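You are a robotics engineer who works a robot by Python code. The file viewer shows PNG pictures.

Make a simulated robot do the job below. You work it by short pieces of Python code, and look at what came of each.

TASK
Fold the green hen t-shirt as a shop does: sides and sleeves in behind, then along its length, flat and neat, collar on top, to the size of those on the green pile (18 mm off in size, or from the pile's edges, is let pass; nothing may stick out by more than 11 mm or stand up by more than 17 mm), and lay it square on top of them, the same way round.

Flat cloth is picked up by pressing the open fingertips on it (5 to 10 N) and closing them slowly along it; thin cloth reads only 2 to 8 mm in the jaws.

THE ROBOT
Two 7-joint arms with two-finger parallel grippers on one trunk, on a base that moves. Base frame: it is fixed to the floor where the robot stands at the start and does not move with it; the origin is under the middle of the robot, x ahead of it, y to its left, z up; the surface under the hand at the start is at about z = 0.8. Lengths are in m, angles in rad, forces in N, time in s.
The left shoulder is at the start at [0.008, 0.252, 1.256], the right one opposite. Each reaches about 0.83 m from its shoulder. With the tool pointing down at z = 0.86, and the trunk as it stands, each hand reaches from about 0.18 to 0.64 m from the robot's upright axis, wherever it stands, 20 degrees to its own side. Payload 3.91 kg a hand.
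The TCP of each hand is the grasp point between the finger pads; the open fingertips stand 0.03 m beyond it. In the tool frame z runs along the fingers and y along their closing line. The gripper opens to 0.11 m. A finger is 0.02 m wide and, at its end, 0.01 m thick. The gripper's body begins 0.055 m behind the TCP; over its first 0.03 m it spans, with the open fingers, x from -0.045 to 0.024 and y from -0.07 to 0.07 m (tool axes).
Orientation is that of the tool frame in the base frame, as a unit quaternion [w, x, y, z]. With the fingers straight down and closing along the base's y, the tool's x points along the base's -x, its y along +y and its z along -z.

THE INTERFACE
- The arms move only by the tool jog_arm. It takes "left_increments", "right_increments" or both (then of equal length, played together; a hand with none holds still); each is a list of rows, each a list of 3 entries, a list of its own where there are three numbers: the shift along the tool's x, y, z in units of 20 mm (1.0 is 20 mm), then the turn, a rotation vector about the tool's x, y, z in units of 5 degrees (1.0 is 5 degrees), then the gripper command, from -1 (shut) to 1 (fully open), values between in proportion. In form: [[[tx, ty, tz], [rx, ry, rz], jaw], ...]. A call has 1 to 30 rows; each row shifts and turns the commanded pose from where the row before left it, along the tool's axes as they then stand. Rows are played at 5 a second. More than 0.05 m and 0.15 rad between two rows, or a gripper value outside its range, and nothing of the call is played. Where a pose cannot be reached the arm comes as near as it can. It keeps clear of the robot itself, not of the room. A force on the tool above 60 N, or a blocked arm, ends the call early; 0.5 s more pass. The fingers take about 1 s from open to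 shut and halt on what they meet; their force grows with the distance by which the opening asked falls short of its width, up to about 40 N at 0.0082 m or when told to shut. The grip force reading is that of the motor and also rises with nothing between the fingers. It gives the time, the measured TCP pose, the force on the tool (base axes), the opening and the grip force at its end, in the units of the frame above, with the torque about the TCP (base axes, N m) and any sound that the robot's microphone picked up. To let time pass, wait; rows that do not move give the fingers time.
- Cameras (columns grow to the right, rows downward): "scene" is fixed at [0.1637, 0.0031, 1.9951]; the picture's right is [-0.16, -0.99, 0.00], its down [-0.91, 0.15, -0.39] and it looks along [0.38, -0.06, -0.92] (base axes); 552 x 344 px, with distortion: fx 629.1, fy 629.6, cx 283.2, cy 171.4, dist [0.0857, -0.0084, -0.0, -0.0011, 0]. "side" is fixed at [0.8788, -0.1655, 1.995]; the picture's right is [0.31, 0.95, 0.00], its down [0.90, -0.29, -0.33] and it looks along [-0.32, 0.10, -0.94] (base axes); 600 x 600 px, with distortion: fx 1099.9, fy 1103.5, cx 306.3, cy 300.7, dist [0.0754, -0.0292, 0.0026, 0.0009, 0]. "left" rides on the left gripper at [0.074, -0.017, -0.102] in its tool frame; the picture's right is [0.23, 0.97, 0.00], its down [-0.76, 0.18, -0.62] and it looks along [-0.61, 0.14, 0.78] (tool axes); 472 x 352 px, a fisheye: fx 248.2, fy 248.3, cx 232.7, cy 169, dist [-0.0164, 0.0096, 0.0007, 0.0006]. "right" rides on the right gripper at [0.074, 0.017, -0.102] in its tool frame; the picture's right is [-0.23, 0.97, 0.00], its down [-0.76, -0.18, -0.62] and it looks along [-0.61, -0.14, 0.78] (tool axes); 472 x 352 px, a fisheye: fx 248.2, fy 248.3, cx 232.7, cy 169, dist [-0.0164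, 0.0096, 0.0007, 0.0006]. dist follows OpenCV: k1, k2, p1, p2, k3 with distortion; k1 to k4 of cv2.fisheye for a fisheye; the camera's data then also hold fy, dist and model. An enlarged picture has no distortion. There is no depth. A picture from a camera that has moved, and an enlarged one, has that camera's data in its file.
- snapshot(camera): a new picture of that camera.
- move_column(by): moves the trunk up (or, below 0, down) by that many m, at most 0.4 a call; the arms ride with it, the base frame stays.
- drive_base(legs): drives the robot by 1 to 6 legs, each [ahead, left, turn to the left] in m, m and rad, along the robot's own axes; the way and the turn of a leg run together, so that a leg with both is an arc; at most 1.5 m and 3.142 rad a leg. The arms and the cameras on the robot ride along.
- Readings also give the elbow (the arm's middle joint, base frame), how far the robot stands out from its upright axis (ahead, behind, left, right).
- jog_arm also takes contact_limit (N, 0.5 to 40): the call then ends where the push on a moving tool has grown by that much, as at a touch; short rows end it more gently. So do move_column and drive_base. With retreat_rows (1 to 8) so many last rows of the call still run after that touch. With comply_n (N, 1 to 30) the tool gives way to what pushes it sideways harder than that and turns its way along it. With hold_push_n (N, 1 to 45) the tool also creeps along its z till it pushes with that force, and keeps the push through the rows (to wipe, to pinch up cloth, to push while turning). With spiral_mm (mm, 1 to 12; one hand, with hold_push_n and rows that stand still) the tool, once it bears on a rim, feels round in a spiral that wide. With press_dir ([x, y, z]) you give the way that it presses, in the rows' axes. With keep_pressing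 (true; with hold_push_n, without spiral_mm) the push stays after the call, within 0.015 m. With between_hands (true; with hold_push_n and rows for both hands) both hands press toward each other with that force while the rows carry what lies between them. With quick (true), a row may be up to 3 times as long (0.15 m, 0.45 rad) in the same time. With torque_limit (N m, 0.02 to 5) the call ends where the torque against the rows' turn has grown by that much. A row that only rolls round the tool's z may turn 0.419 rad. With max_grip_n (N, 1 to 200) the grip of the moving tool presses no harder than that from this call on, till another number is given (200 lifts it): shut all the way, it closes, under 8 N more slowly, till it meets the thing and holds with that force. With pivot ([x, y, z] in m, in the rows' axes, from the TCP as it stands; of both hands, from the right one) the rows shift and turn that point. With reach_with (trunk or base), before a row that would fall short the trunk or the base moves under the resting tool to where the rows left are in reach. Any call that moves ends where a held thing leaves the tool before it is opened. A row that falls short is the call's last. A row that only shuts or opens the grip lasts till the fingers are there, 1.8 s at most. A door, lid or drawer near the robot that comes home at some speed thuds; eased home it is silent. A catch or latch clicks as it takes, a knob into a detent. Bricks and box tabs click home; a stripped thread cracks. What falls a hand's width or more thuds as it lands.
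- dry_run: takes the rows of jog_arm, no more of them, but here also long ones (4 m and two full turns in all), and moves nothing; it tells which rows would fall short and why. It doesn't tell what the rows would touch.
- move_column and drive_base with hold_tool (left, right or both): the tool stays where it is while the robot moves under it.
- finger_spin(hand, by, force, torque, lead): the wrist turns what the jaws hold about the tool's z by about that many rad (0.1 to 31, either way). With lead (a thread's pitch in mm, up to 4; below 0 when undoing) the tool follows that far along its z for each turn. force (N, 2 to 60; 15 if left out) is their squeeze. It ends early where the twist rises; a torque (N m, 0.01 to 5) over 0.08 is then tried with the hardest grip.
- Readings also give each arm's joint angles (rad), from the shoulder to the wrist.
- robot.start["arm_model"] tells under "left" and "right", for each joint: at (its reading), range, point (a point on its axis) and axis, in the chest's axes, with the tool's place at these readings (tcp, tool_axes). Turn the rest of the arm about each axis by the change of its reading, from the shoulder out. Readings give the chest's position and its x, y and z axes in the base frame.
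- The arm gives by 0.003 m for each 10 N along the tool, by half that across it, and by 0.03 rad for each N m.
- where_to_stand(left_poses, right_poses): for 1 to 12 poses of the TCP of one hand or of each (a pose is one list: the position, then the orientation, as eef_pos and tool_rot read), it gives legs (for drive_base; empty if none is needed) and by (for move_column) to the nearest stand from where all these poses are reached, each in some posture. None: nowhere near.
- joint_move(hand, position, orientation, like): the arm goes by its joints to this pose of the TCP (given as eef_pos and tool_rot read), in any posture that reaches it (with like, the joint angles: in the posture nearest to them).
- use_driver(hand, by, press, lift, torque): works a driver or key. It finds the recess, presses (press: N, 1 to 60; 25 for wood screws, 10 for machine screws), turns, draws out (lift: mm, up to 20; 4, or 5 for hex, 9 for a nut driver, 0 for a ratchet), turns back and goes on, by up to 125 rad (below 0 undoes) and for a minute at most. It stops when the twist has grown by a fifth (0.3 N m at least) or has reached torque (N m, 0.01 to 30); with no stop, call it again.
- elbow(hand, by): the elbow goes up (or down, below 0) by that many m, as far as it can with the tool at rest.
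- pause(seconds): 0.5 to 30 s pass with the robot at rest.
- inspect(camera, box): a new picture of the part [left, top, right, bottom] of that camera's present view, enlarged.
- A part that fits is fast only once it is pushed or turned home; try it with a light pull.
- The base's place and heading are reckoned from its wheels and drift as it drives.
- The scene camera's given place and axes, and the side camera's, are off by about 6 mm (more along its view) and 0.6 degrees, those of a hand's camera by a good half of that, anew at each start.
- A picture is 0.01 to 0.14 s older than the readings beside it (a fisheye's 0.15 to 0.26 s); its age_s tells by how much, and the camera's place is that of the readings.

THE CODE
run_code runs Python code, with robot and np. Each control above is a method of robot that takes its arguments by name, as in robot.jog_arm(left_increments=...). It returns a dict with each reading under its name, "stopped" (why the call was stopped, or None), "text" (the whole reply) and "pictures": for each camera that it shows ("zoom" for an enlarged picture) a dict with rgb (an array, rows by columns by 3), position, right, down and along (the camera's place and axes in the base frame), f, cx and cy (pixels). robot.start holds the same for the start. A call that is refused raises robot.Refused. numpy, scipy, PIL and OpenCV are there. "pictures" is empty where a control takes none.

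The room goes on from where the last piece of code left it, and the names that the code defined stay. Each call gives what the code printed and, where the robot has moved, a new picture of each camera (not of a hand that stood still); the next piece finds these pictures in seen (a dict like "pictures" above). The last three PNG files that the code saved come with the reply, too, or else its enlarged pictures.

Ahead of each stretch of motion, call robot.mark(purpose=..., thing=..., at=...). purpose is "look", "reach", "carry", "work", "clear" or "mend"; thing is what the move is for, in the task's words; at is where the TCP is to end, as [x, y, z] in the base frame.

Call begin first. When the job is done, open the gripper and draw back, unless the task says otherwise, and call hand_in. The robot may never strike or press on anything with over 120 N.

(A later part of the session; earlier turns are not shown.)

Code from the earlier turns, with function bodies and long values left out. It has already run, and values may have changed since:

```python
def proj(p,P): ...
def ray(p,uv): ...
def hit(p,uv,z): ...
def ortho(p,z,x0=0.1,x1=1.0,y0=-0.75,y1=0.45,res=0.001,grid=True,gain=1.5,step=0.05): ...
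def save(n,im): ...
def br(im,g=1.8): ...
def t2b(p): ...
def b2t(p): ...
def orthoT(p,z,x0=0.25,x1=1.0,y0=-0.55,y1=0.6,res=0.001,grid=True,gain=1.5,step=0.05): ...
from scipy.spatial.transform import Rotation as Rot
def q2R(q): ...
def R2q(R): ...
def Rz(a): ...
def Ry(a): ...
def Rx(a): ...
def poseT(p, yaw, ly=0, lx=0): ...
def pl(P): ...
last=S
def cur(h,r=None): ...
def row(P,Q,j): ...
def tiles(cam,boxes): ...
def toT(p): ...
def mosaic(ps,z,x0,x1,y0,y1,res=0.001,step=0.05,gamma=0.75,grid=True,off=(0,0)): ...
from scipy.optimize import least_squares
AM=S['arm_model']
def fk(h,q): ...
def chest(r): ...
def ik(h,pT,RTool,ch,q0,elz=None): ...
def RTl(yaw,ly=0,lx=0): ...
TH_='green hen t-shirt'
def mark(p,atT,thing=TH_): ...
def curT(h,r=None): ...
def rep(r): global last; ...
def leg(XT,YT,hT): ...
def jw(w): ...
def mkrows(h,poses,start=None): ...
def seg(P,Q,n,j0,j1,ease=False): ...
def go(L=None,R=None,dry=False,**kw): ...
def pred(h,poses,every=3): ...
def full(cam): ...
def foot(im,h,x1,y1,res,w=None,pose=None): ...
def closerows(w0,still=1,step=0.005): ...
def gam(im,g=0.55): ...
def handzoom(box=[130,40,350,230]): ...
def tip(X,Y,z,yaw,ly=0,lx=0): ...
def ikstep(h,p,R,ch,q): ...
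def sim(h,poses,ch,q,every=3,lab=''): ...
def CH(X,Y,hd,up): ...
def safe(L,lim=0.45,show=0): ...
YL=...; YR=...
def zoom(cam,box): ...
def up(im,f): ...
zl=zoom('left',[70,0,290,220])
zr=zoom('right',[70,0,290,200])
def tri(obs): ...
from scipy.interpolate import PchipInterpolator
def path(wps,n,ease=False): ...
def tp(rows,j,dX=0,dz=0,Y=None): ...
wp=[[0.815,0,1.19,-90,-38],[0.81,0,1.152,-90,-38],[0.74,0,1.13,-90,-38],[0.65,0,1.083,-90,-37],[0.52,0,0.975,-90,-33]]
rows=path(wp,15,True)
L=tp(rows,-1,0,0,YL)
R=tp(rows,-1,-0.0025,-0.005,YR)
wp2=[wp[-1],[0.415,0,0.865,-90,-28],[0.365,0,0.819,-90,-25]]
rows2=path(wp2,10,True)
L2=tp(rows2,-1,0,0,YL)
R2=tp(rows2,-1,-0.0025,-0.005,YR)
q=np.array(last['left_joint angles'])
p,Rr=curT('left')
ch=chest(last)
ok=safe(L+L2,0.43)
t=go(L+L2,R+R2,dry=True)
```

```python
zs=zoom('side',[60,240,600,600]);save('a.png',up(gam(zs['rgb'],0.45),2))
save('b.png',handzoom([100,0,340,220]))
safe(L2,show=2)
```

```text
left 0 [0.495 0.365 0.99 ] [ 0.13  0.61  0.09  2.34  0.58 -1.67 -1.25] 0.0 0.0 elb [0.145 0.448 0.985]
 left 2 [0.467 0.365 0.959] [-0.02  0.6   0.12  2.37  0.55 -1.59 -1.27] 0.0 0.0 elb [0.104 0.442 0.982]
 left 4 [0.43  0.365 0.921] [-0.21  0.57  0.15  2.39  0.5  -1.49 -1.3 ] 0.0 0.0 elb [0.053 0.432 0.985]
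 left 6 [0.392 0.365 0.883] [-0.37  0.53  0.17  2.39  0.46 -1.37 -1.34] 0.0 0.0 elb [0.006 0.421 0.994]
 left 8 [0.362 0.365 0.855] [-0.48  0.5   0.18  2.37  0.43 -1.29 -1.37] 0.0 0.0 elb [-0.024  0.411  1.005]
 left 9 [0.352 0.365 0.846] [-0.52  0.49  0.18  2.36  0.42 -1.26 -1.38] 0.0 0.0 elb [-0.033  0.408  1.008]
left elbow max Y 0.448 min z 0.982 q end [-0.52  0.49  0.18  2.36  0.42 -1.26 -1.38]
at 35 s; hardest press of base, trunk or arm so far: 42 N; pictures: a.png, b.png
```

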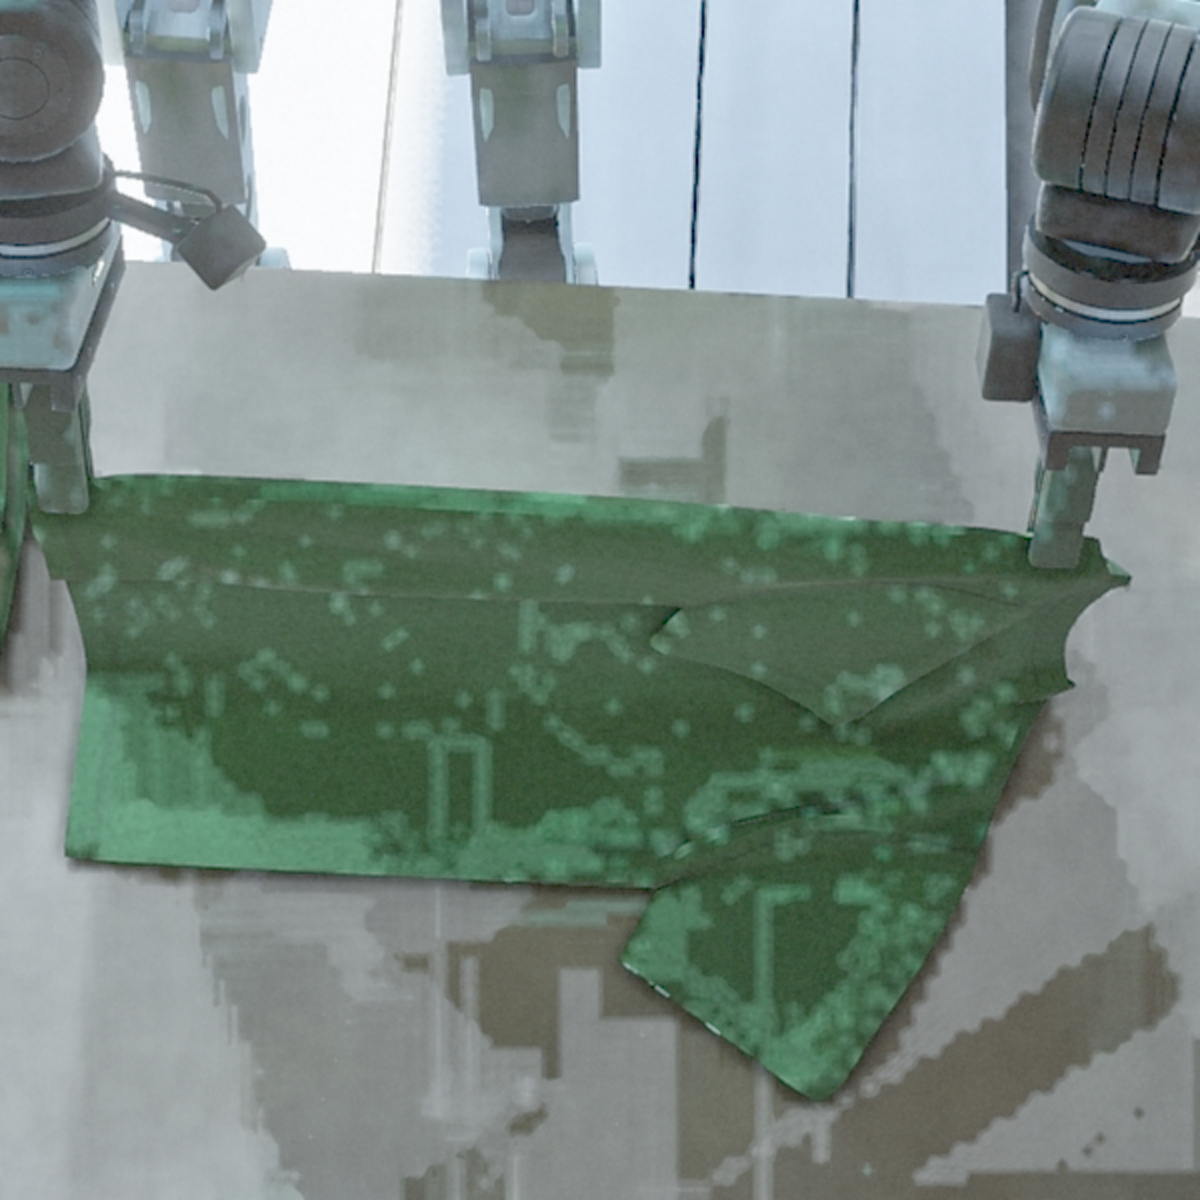

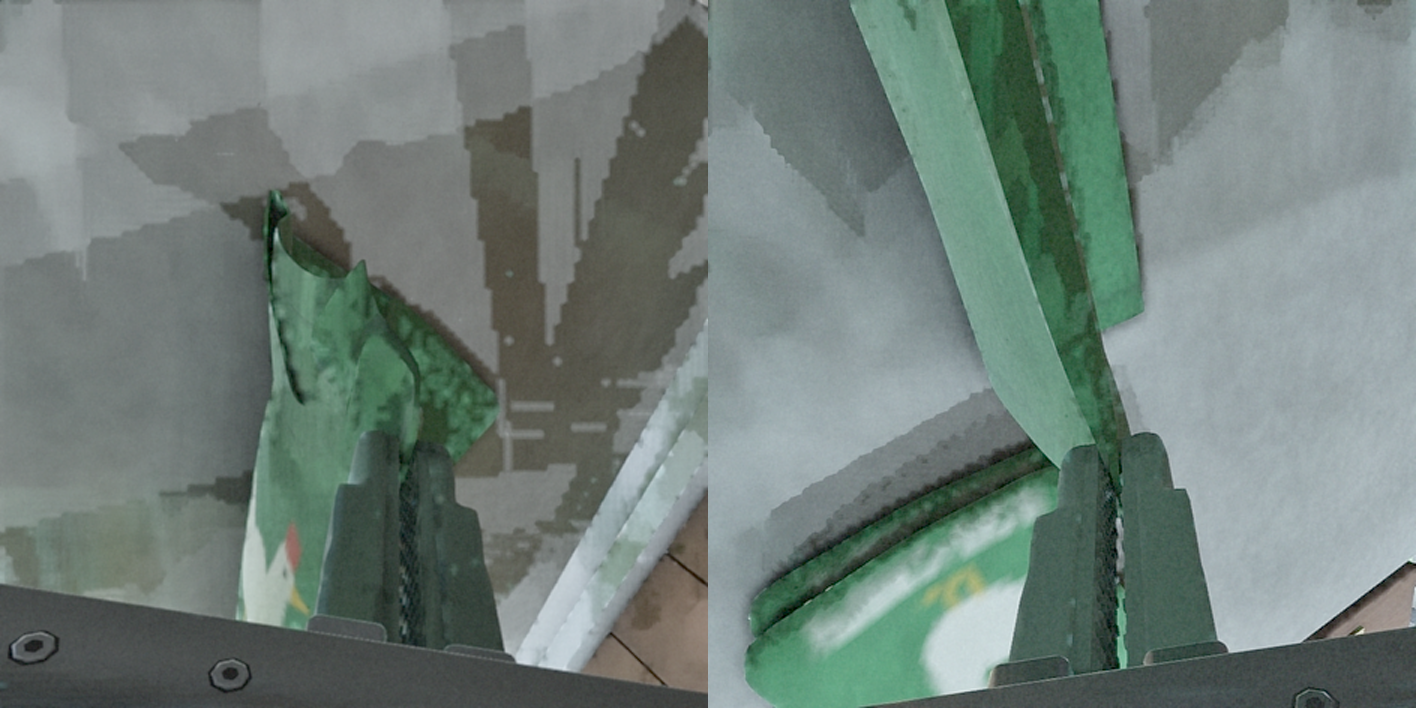

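```python
if safe(L2,0.455): r=go(L2,R2)
def sideT(z=0.805,x0=0.3,x1=0.8,y0=-0.2,y1=0.46,res=0.0006,gamma=0.5,step=0.05):
    ts=tiles('side',[[0,170,320,400],[280,170,600,400],[0,370,320,600],[280,370,600,600]])
    return mosaic(ts,z,x0,x1,y0,y1,res,step,gamma)
save('a.png',sideT());save('b.png',handzoom([100,0,400,240]))
```

```text
left elbow max Y 0.448 min z 0.982 q end [-0.52  0.49  0.18  2.36  0.42 -1.26 -1.38]
t 37.7 stopped None
left T [0.352 0.365 0.845] z [ 0.424  0.007 -0.906] x [-0.    1.    0.01] F [ 0.8 -0.3  1.1] w 0.003 40.1 elb [-0.034  0.407  1.008] q [-0.52  0.49  0.18  2.36  0.41 -1.26 -1.38]
right T [ 0.349 -0.078  0.842] z [ 0.422 -0.005 -0.906] x [-0.    1.   -0.01] F [0.2 0.5 0.2] w 0.0042 5.8 elb [ 0.414 -0.344  1.072] q [ 1.14  0.4  -2.07  2.29 -2.81  1.7   0.56]
base T [ 0.13  -0.002] 2.6 chest [0.12  0.    1.259] pitch 7.8 [0.35, 0.28, 0.48, 0.43]
at 38 s; hardest press of base, trunk or arm so far: 42 N; pictures: scene, right, left, side, a.png, b.png
```

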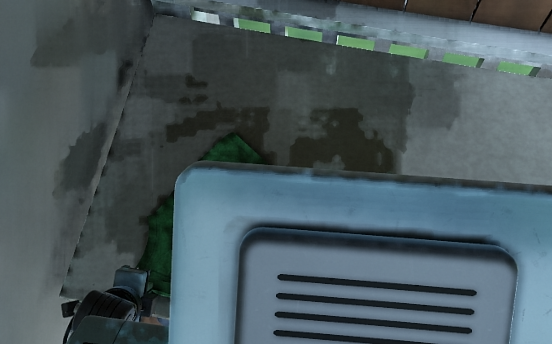

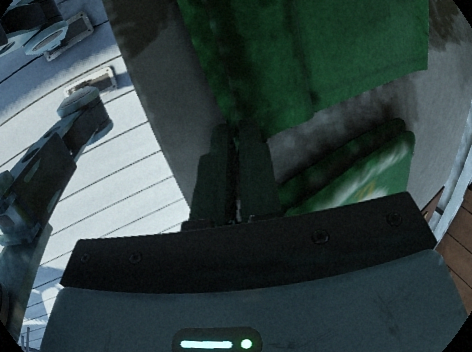

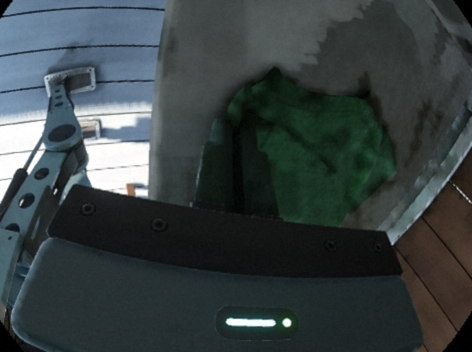

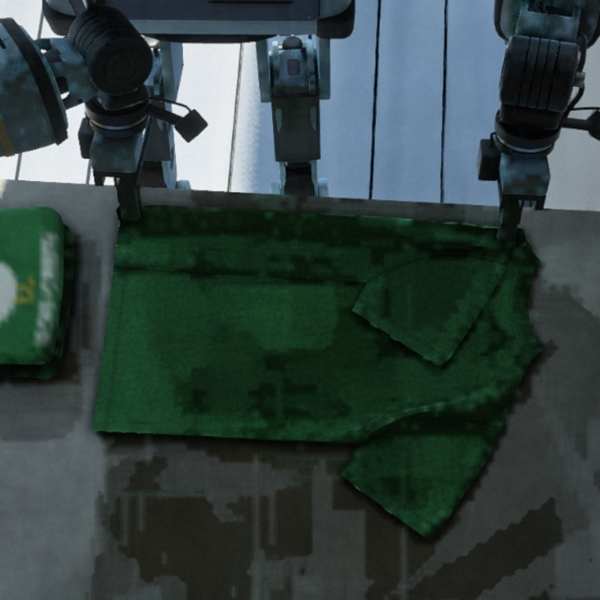

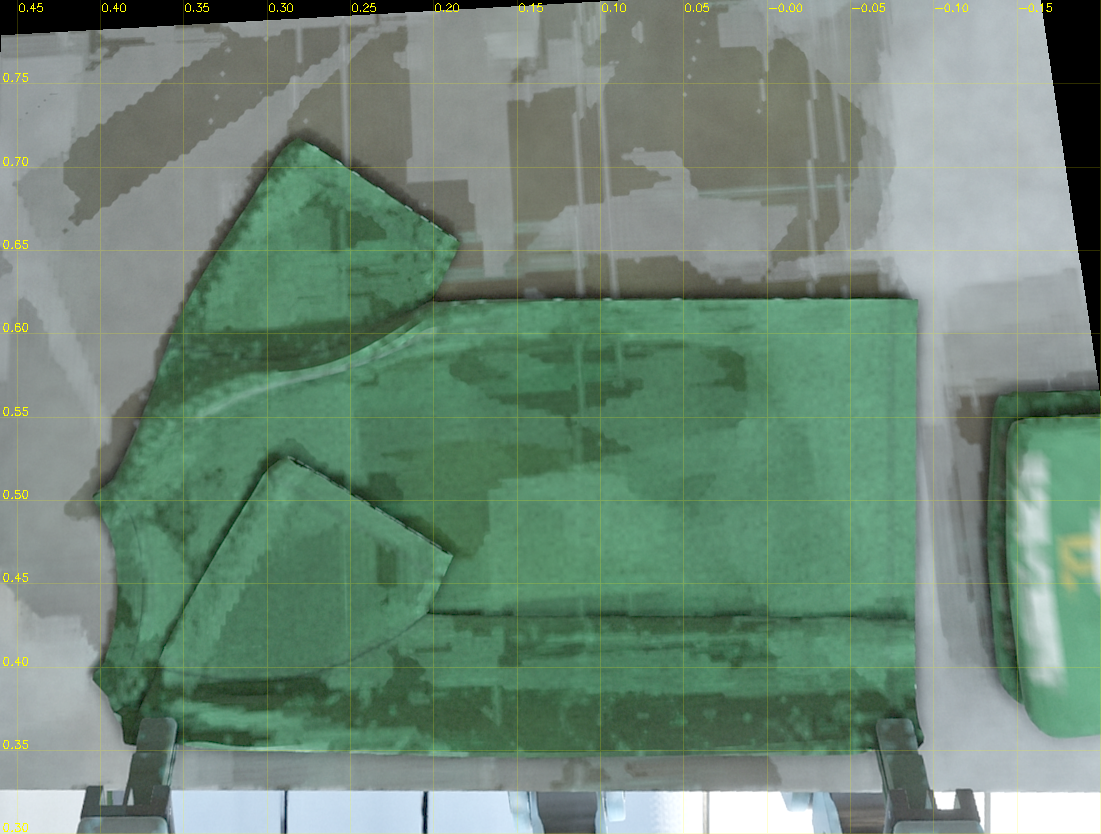

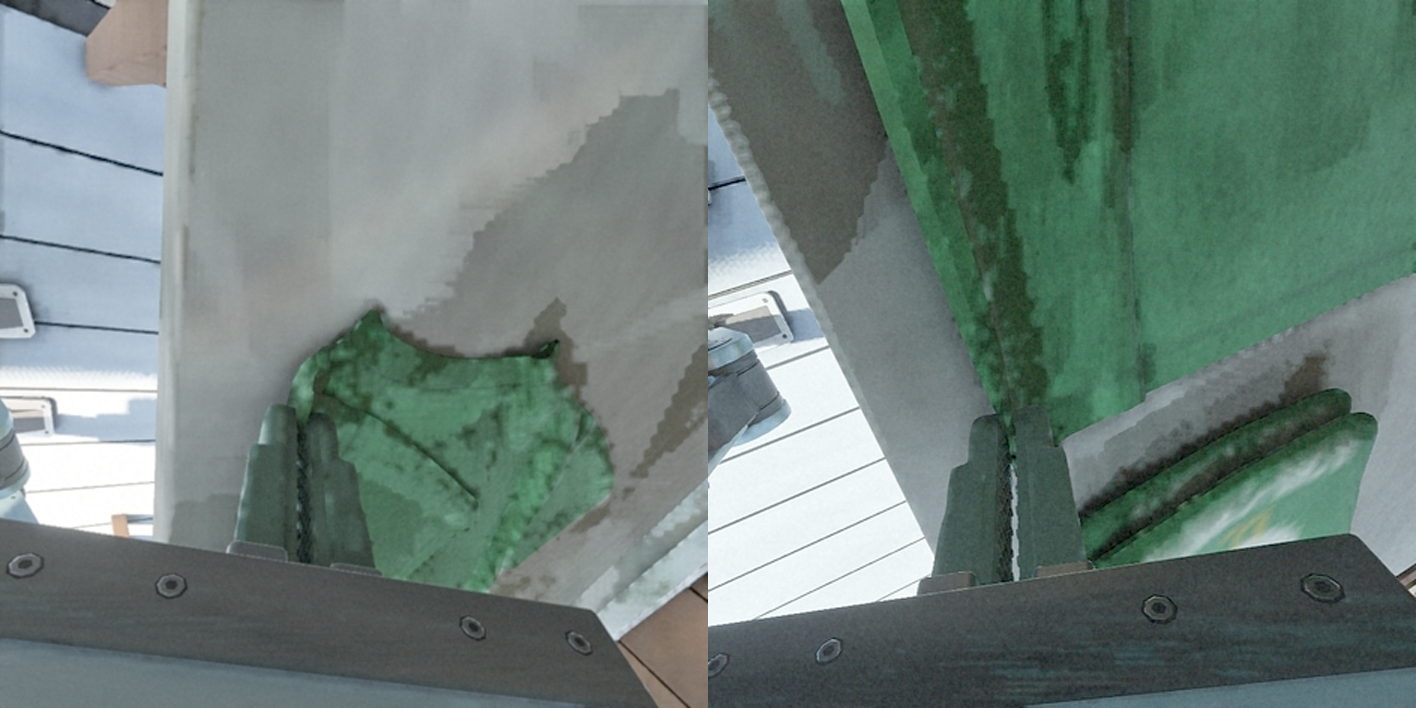

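```python
MARG=0.27;KP=0.012
def ik(h,pT,RTool,ch,q0,elz=None):
    cp,cR=ch;pd=cR.T@(np.array(pT)-cp);Rd=cR.T@RTool;rg=np.array(AM[h]['range'])
    def f(q):
        p,R,pts=fk(h,q)
        pen=np.maximum(0,q-(rg[:,1]-MARG))+np.minimum(0,q-(rg[:,0]+MARG))
        e=[*(p-pd)*10,*Rot.from_matrix(R@Rd.T).as_rotvec()*3,*(q-q0)*0.01,*pen*KP]
        if elz is not None:e.append(((cp+cR@pts[3])[2]-elz)*0.5)
        return e
    s=least_squares(f,np.clip(q0,rg[:,0]+1e-3,rg[:,1]-1e-3),bounds=(rg[:,0],rg[:,1]))
    p,R,pts=fk(h,s.x)
    return s.x,np.linalg.norm(p-pd),np.linalg.norm(Rot.from_matrix(R@Rd.T).as_rotvec()),cp+cR@pts[3]
for MARG,KP in[(0.25,0.01),(0.3,0.01),(0.3,0.006),(0.35,0.006),(0.25,0.03)]:
    q,els=sim('left',L,chest(last),np.array([1.38,0.29,-0.18,1.13,0.37,-1.66,-1.57]),0)
    q2,els2=sim('right',R2,chest(last),np.array([1.46,0.54,-1.69,2.3,-2.46,1.68,0.24]),0)
    print(MARG,KP,q.round(2),els[-1],els[:,1].max().round(3),q2.round(2))
print('actual [0.18 0.62 0.07 2.33 0.59 -1.7 -1.23] 0.449;  [1.14 0.4 -2.07 2.29 -2.81 1.7 0.56]')
```

```text
0.25 0.01 [ 0.19  0.53  0.12  2.33  0.55 -1.74 -1.32] [0.162 0.426 0.972] 0.428 [ 1.19  0.37 -2.12  2.29 -2.79  1.67  0.61]
0.3 0.01 [ 0.18  0.6   0.09  2.33  0.58 -1.71 -1.26] [0.159 0.443 0.983] 0.444 [ 1.23  0.35 -2.15  2.29 -2.77  1.65  0.65]
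0.3 0.006 [ 0.19  0.49  0.13  2.33  0.52 -1.77 -1.36] [0.165 0.415 0.966] 0.415 [ 1.14  0.4  -2.07  2.29 -2.82  1.69  0.56]
0.35 0.006 [ 0.19  0.52  0.12  2.33  0.54 -1.75 -1.33] [0.163 0.424 0.971] 0.424 [ 1.17  0.38 -2.1   2.29 -2.8   1.68  0.59]
0.25 0.03 [ 0.17  0.69  0.04  2.33  0.62 -1.65 -1.18] [0.156 0.466 1.   ] 0.467 [ 1.41  0.21 -2.33  2.29 -2.67  1.56  0.87]
actual [0.18 0.62 0.07 2.33 0.59 -1.7 -1.23] 0.449;  [1.14 0.4 -2.07 2.29 -2.81 1.7 0.56]
at 38 s; hardest press of base, trunk or arm so far: 42 N; pictures: none, as the robot has not moved
```

```python
MARG,KP=0.3,0.012
W1=jw(0.036)
def tipnow(h):
    p,R=curT(h);return p+R[:,2]*0.03
def build(h,Yend,Xend,dz):
    t0=tipnow(h);Y0=t0[1]
    out=[(*tip(t0[0],Y0,t0[2]+0.002,-90,-25),jw(0.02)),(*tip(t0[0],Y0,t0[2]+0.004,-90,-25),W1),(*tip(t0[0],Y0,t0[2]+0.004,-90,-25),W1)]
    wp=[[t0[0],Y0,t0[2]+0.004,-90,-25],[t0[0]-0.008,Y0,0.855,-90,-25],[0.42,Y0+(Yend-Y0)*0.35,0.87,-90,-24],[Xend-0.06,Yend,0.858,-90,-10],[Xend,Yend,0.82+dz,-90,0]]
    return out+tp(path(wp,15,True),W1)
L=build('left',0.276,0.688,0);R=build('right',-0.075,0.595,-0.004)
ok=safe(L,0.44,3);t=go(L,R,dry=True)
if ok and t.startswith('every'):
    mark('clear',L[5][0]);r=go(L[:3],R[:3]) if False else None
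    mark('reach',L[-1][0]);r=go(L,R)
    save('a.png',sideT())
```

```text
left 0 [0.352 0.365 0.847] [-0.52  0.49  0.18  2.37  0.42 -1.26 -1.38] 0.0 0.0 elb [-0.033  0.409  1.009]
 left 3 [0.346 0.365 0.868] [-0.54  0.51  0.22  2.43  0.45 -1.31 -1.36] 0.0 0.0 elb [-0.038  0.413  1.015]
 left 6 [0.385 0.344 0.896] [-0.32  0.53  0.12  2.45  0.43 -1.51 -1.28] 0.0 0.0 elb [0.018 0.419 0.988]
 left 9 [0.48  0.307 0.897] [ 0.11  0.45 -0.13  2.21  0.37 -1.71 -1.25] 0.0 0.0 elb [0.141 0.394 0.954]
 left 12 [0.58  0.28  0.892] [ 0.49  0.35 -0.29  1.8   0.38 -1.78 -1.26] 0.0 0.0 elb [0.258 0.363 0.968]
 left 15 [0.656 0.276 0.873] [ 0.78  0.25 -0.37  1.3   0.41 -1.73 -1.34] 0.0 0.0 elb [0.34  0.336 1.011]
 left 17 [0.688 0.276 0.85 ] [ 0.94  0.18 -0.4   0.92  0.4  -1.64 -1.42] 0.0 0.0 elb [0.381 0.312 1.046]
left elbow max Y 0.42 min z 0.953 q end [ 0.94  0.18 -0.4   0.92  0.4  -1.64 -1.42]
DRY: every row is in reach
t 42.1 stopped None
left T [0.688 0.276 0.85 ] z [-0.001 -0.002 -1.   ] x [ 0.  1. -0.] F [-0.1 -0.3  0.3] w 0.036 0.0 elb [0.382 0.311 1.047] q [ 0.95  0.17 -0.39  0.91  0.4  -1.64 -1.43]
right T [ 0.595 -0.076  0.845] z [-0.001  0.006 -1.   ] x [0.   1.   0.01] F [-0.1  0.1  0.1] w 0.0362 0.0 elb [ 0.459 -0.327  1.153] q [ 1.41  0.36 -1.8   1.41 -1.81  1.2  -0.39]
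base T [ 0.13  -0.002] 2.6 chest [0.119 0.    1.259] pitch 7.8 [0.62, 0.28, 0.36, 0.41]
at 42 s; hardest press of base, trunk or arm so far: 42 N; pictures: scene, right, left, side, a.png
```

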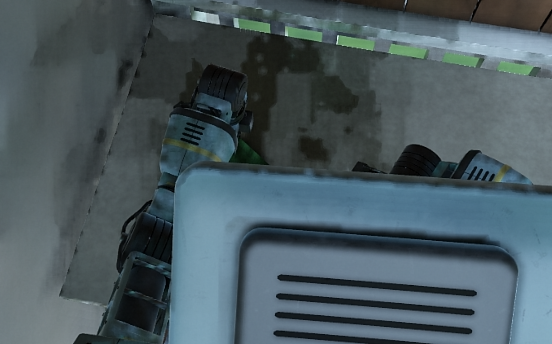

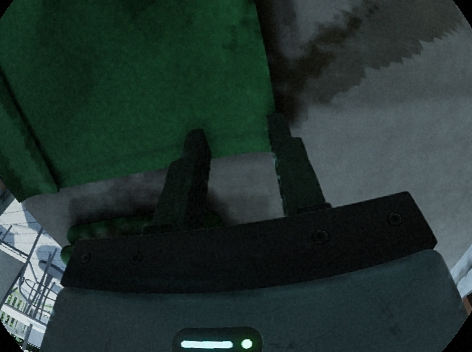

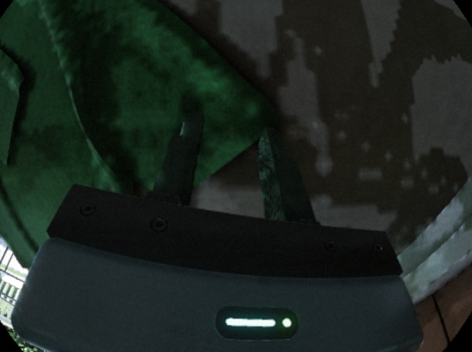

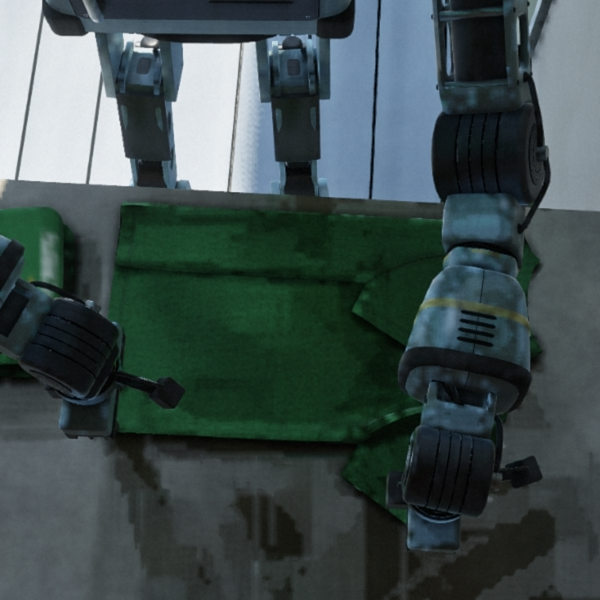

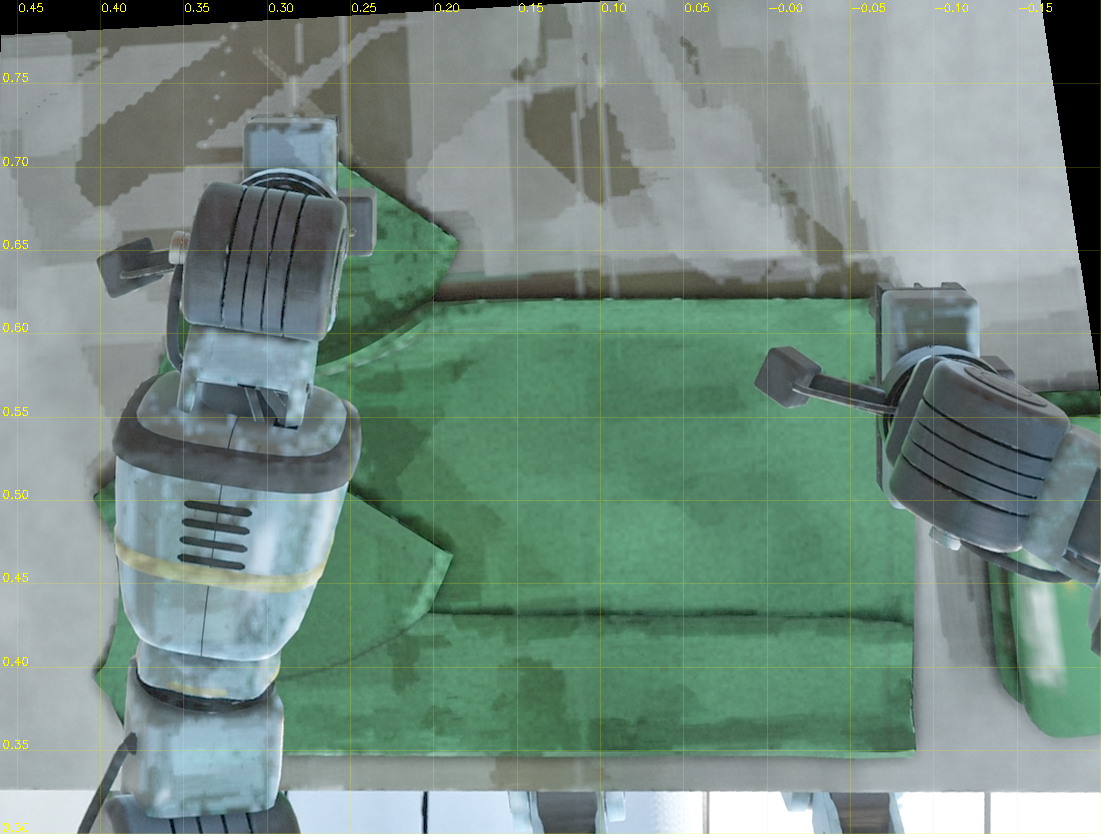

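```python
a=foot(mosaic(full('left'),0.806,0.48,0.78,0.16,0.42,0.0004,0.02,gamma=0.5),'left',0.78,0.42,0.0004)
b=foot(mosaic(full('right'),0.803,0.4,0.7,-0.16,0.1,0.0004,0.02,gamma=0.5),'right',0.7,0.1,0.0004)
save('a.png',np.hstack([a,b]))
zl=zoom('left',[0,0,300,220]);zr=zoom('right',[0,60,200,240])
save('b.png',np.hstack([up(gam(zl['rgb']),1.5),up(gam(zr['rgb']),1.5)]))
```

```text
Traceback (most recent call last):
  File "code29", line 4, in <module>
    save('a.png',np.hstack([a,b]))
                 ~~~~~~~~~^^^^^^^
ValueError: all the input array dimensions except for the concatenation axis must match exactly, but along dimension 0, the array at index 0 has size 751 and the array at index 1 has size 750
at 42 s; hardest press of base, trunk or arm so far: 42 N; pictures: 104_zoom.png, 105_zoom.png, 106_zoom.png
```

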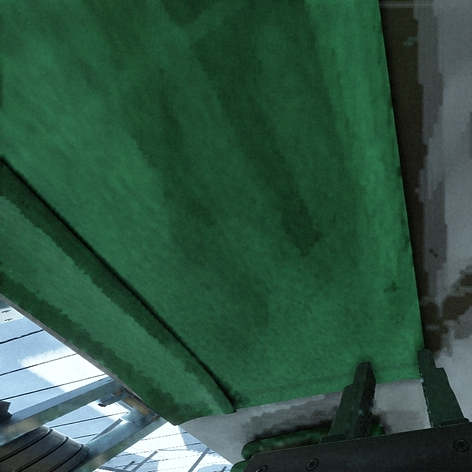

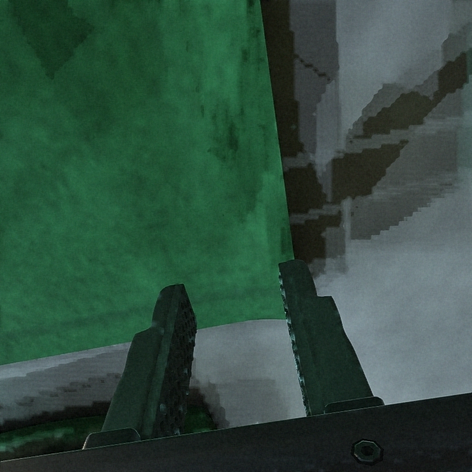

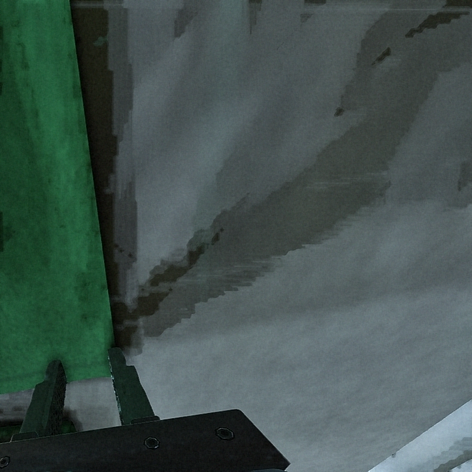

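```python
def hs(*ims):
    h=min(i.shape[0] for i in ims);return np.hstack([i[:h] for i in ims])
save('a.png',hs(a,b))
zl=zoom('left',[0,0,300,220]);zr=zoom('right',[0,60,200,240])
save('b.png',hs(up(gam(zl['rgb']),1.5),up(gam(zr['rgb']),1.5)))
```

```text
at 42 s; hardest press of base, trunk or arm so far: 42 N; pictures: a.png, b.png
```

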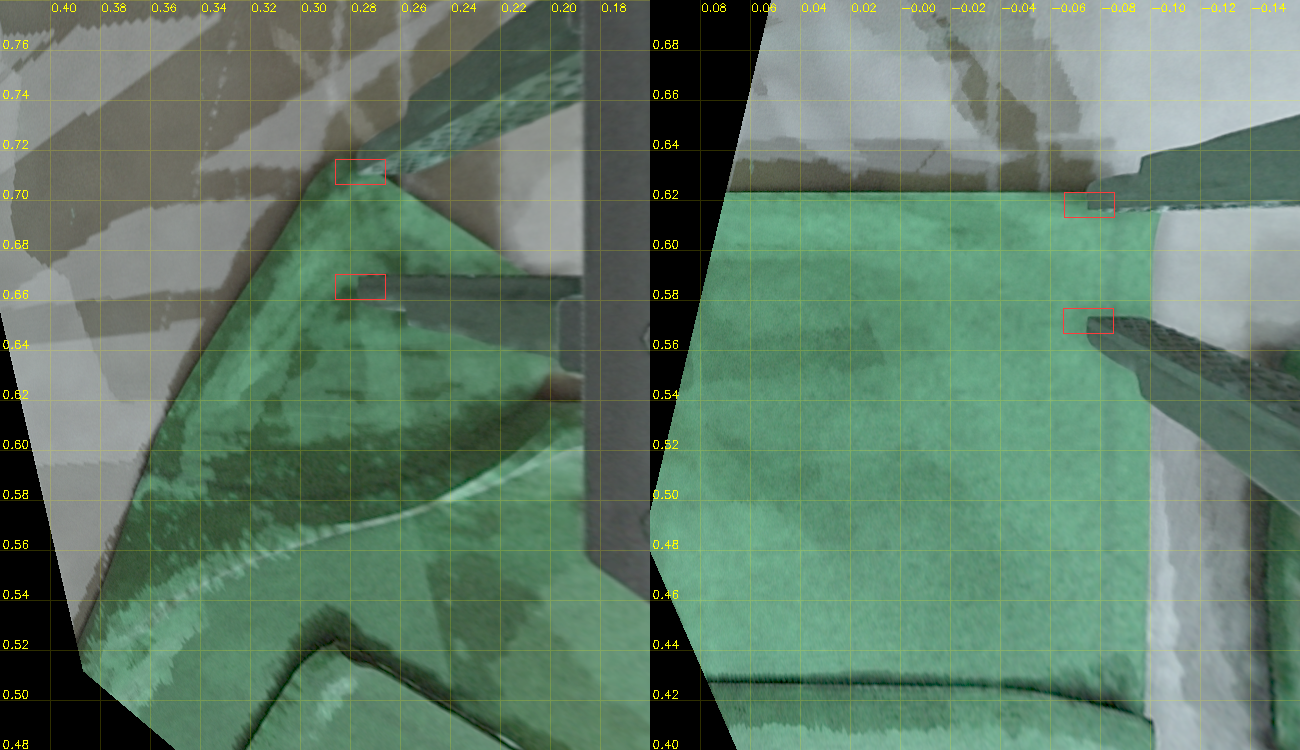

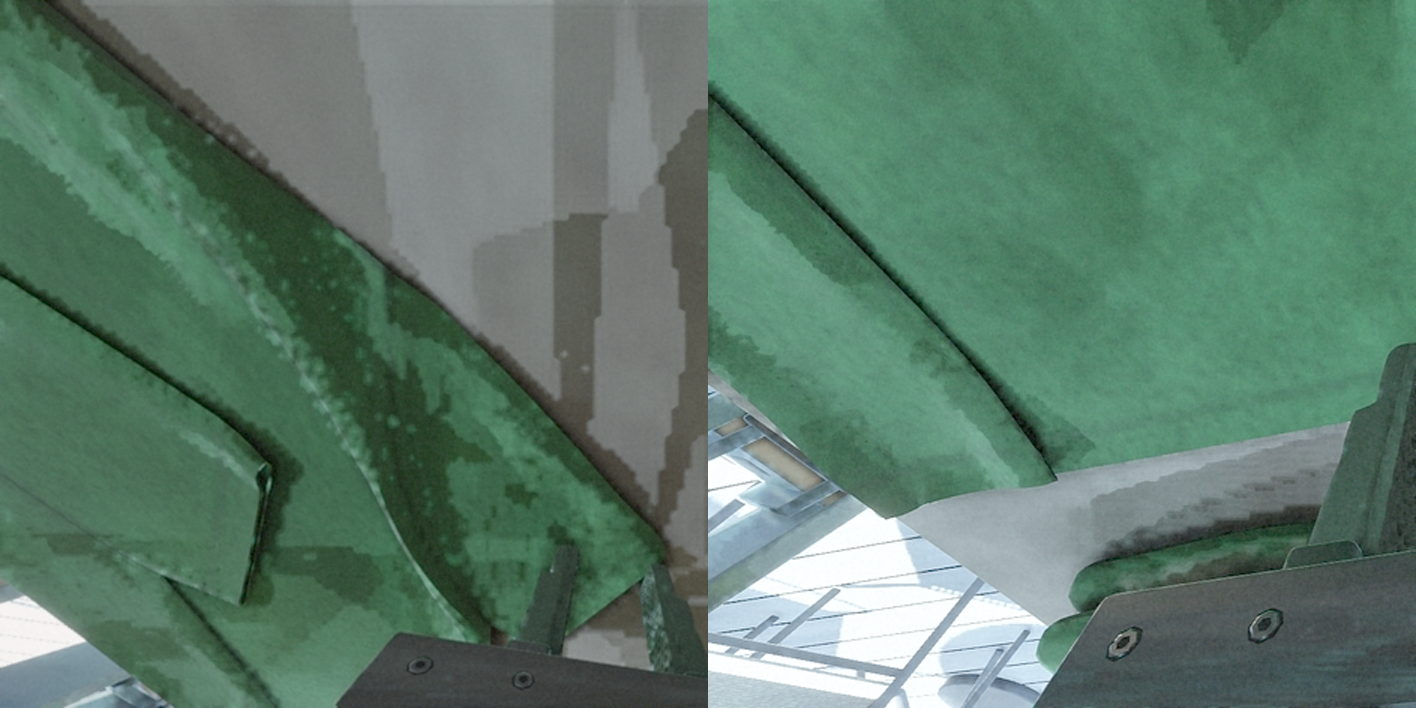

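```python
PL=np.array([0.686,0.278,0.840]);PR=np.array([0.594,-0.076,0.836])
mark('reach',[0.686,0.278,0.835])
r=go([(PL,RTl(-90),W1)]*6,[(PR,RTl(-90),W1)]*6,hold_push_n=7)
def closerows2(w0,sgn,still=1,step=0.006):
    ws=[w0]*still+list(np.arange(w0-step,0.0125,-step))+[0,0];out=[];wp=w0
    for w in ws:
        we=max(w,0.0045);out.append([[0,sgn*(wp-we)/2/0.02,0],[0,0,0],jw(w)]);wp=we
    return out
fz=[r[h+'_contact_force'][2] for h in('left','right')]
if min(fz)>4:
    mark('work',[0.67,0.278,0.835])
    cr=closerows2(0.036,-1)
    r=rep(robot.jog_arm(left_increments=cr,right_increments=cr,hold_push_n=7));JAW={'left':-1,'right':-1}
    save('a.png',sideT());save('b.png',handzoom([130,40,350,230]))
```

```text
t 43.6 stopped None
left T [0.686 0.278 0.836] z [ 0.002 -0.001 -1.   ] x [ 0.  1. -0.] F [-1.4  0.4  8.5] w 0.0359 0.0 elb [0.38  0.31  1.044] q [ 0.93  0.17 -0.39  0.88  0.39 -1.6  -1.43]
right T [ 0.594 -0.076  0.831] z [-0.001 -0.004 -1.   ] x [ 0.  1. -0.] F [ 0.6 -0.8  6.1] w 0.0362 0.1 elb [ 0.458 -0.322  1.145] q [ 1.39  0.34 -1.81  1.38 -1.83  1.18 -0.4 ]
base T [ 0.13  -0.002] 2.6 chest [0.119 0.    1.259] pitch 7.8 [0.62, 0.28, 0.36, 0.41]
t 45.0 stopped None
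left T [0.672 0.278 0.836] z [ 0.007 -0.007 -1.   ] x [ 0.    1.   -0.01] F [ 2.1 -0.3  7. ] w 0.0032 28.6 elb [0.364 0.318 1.029] q [ 0.87  0.2  -0.38  1.    0.4  -1.64 -1.41]
right T [ 0.58  -0.075  0.831] z [ 0.002 -0.001 -1.   ] x [ 0.  1. -0.] F [ 1.7 -0.1  6.6] w 0.0034 37.9 elb [ 0.456 -0.33   1.145] q [ 1.38  0.37 -1.82  1.44 -1.85  1.18 -0.35]
base T [ 0.13  -0.002] 2.6 chest [0.119 0.    1.259] pitch 7.8 [0.61, 0.28, 0.37, 0.42]
at 45 s; hardest press of base, trunk or arm so far: 42 N; pictures: scene, right, left, side, a.png, b.png
```

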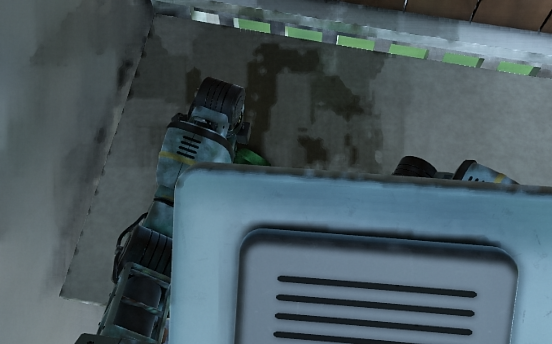

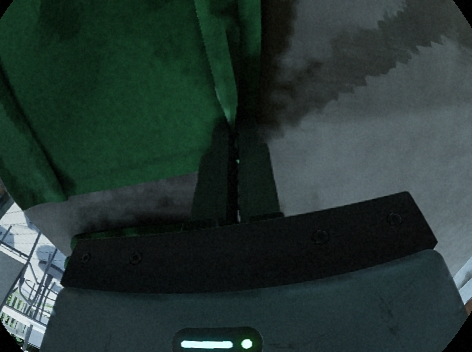

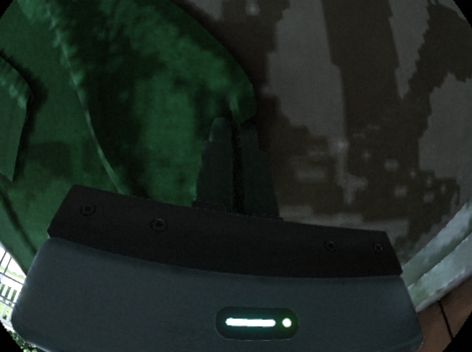

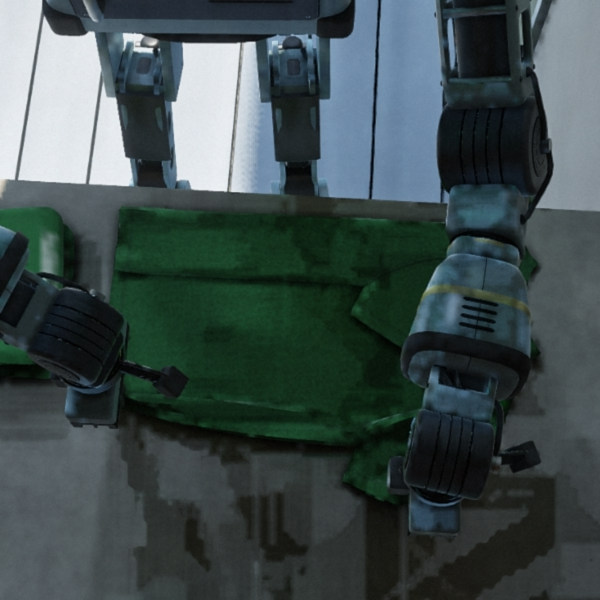

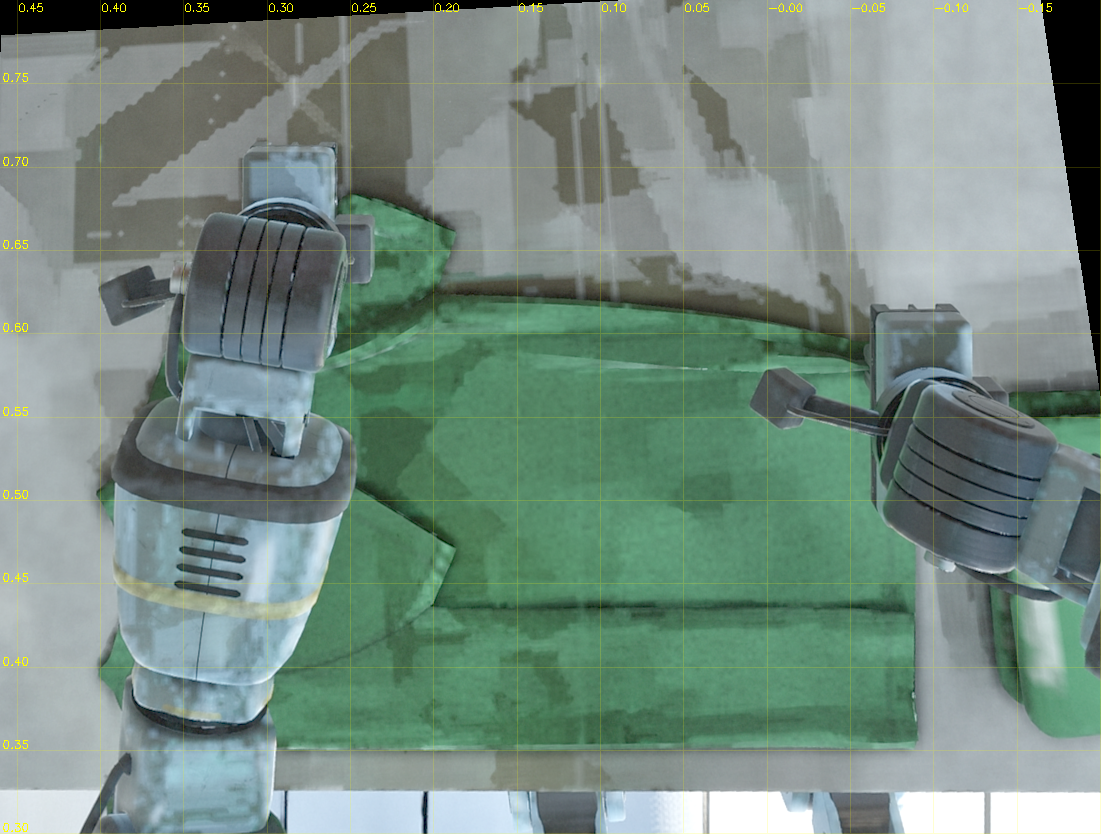

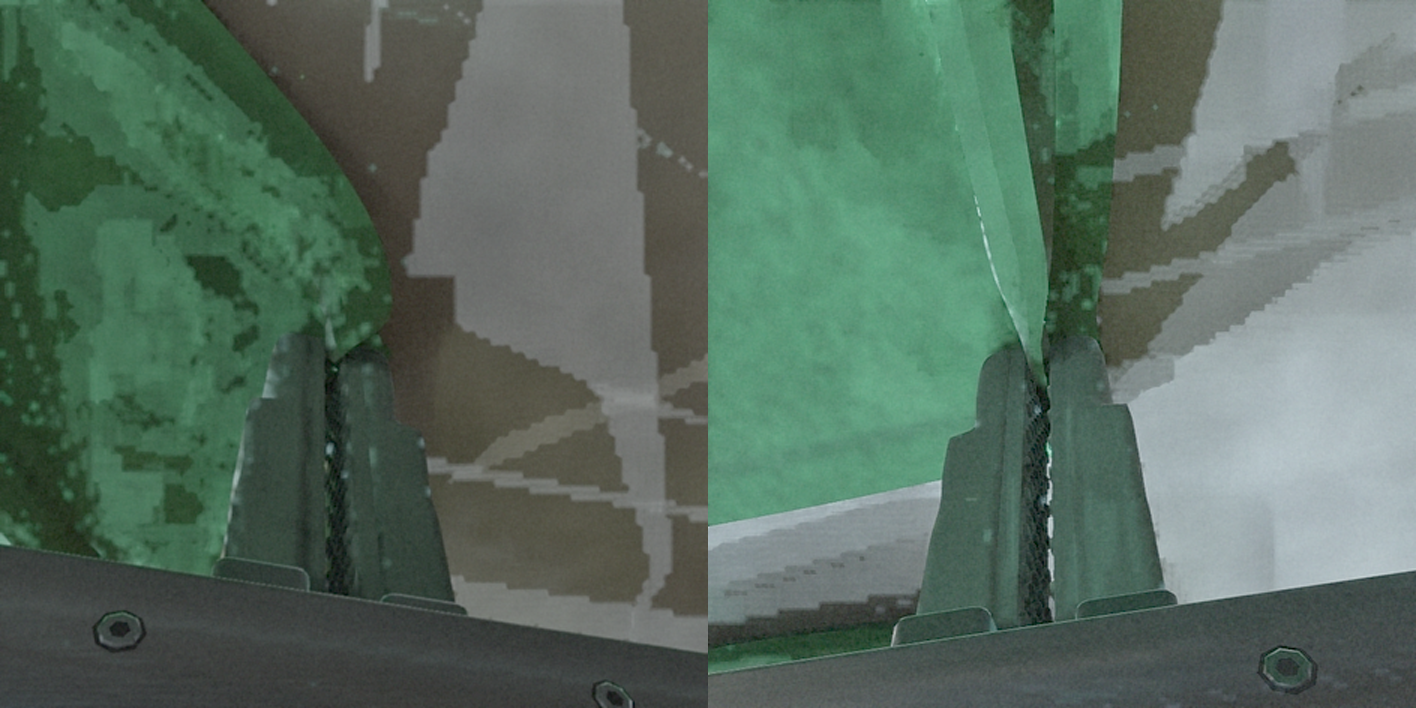

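```python
def arc(h,Xe,ze,hh,n,le):
    t0=tipnow(h);out=[]
    for i in range(1,n+1):
        s=i/n;s=0.6*s+0.4*(0.5-0.5*np.cos(np.pi*s));a=np.pi*s
        X=(t0[0]+Xe)/2+(t0[0]-Xe)/2*np.cos(a);z=t0[2]+(ze-t0[2])*s+hh*np.sin(a)
        out.append((*tip(X,t0[1],z,-90,le*min(1,s*1.35)),-1))
    return out
L=arc('left',0.432,0.832,0.097,16,-40);R=arc('right',0.521,0.824,0.03,16,-40)
ok=safe(L,0.44,3);t=go(L,R,dry=True)
if ok and t.startswith('every'):
    mark('work',L[-1][0]);r=go(L,R)
    save('a.png',sideT());save('b.png',handzoom([60,0,400,240]))
```

```text
left 0 [0.67  0.277 0.85 ] [ 0.84  0.21 -0.38  1.1   0.4  -1.67 -1.39] 0.0 0.0 elb [0.357 0.323 1.024]
 left 3 [0.641 0.277 0.9  ] [ 0.7   0.3  -0.35  1.52  0.41 -1.76 -1.29] 0.0 0.0 elb [0.317 0.35  0.999]
 left 6 [0.569 0.277 0.939] [ 0.46  0.43 -0.3   2.01  0.4  -1.76 -1.17] 0.0 0.0 elb [0.243 0.388 0.973]
 left 9 [0.48  0.277 0.934] [ 0.05  0.52 -0.23  2.38  0.25 -1.54 -1.09] 0.0 0.0 elb [0.123 0.413 0.963]
 left 12 [0.425 0.277 0.894] [-0.26  0.54 -0.21  2.43  0.07 -1.24 -1.05] 0.0 0.0 elb [0.033 0.415 0.98 ]
 left 15 [0.413 0.277 0.855] [-0.34  0.52 -0.22  2.35  0.   -1.1  -1.04] 0.0 0.0 elb [0.011 0.408 0.984]
left elbow max Y 0.416 min z 0.962 q end [-0.34  0.52 -0.22  2.35  0.   -1.1  -1.04]
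DRY: every row is in reach
t 48.8 stopped None
left T [0.411 0.277 0.853] z [ 0.638  0.006 -0.77 ] x [0.   1.   0.01] F [0.5 0.5 1.9] w 0.0031 28.1 elb [0.007 0.397 0.98 ] q [-0.35  0.48 -0.21  2.35  0.   -1.1  -1.09]
right T [ 0.501 -0.076  0.844] z [ 0.639 -0.    -0.769] x [-0.  1. -0.] F [-0.1  0.2  0.4] w 0.0034 37.4 elb [ 0.451 -0.338  1.138] q [ 1.39  0.38 -2.15  2.02 -2.86  1.44  0.55]
base T [ 0.13  -0.002] 2.6 chest [0.12  0.    1.259] pitch 7.9 [0.39, 0.28, 0.47, 0.42]
at 49 s; hardest press of base, trunk or arm so far: 42 N; pictures: scene, right, left, side, a.png, b.png
```

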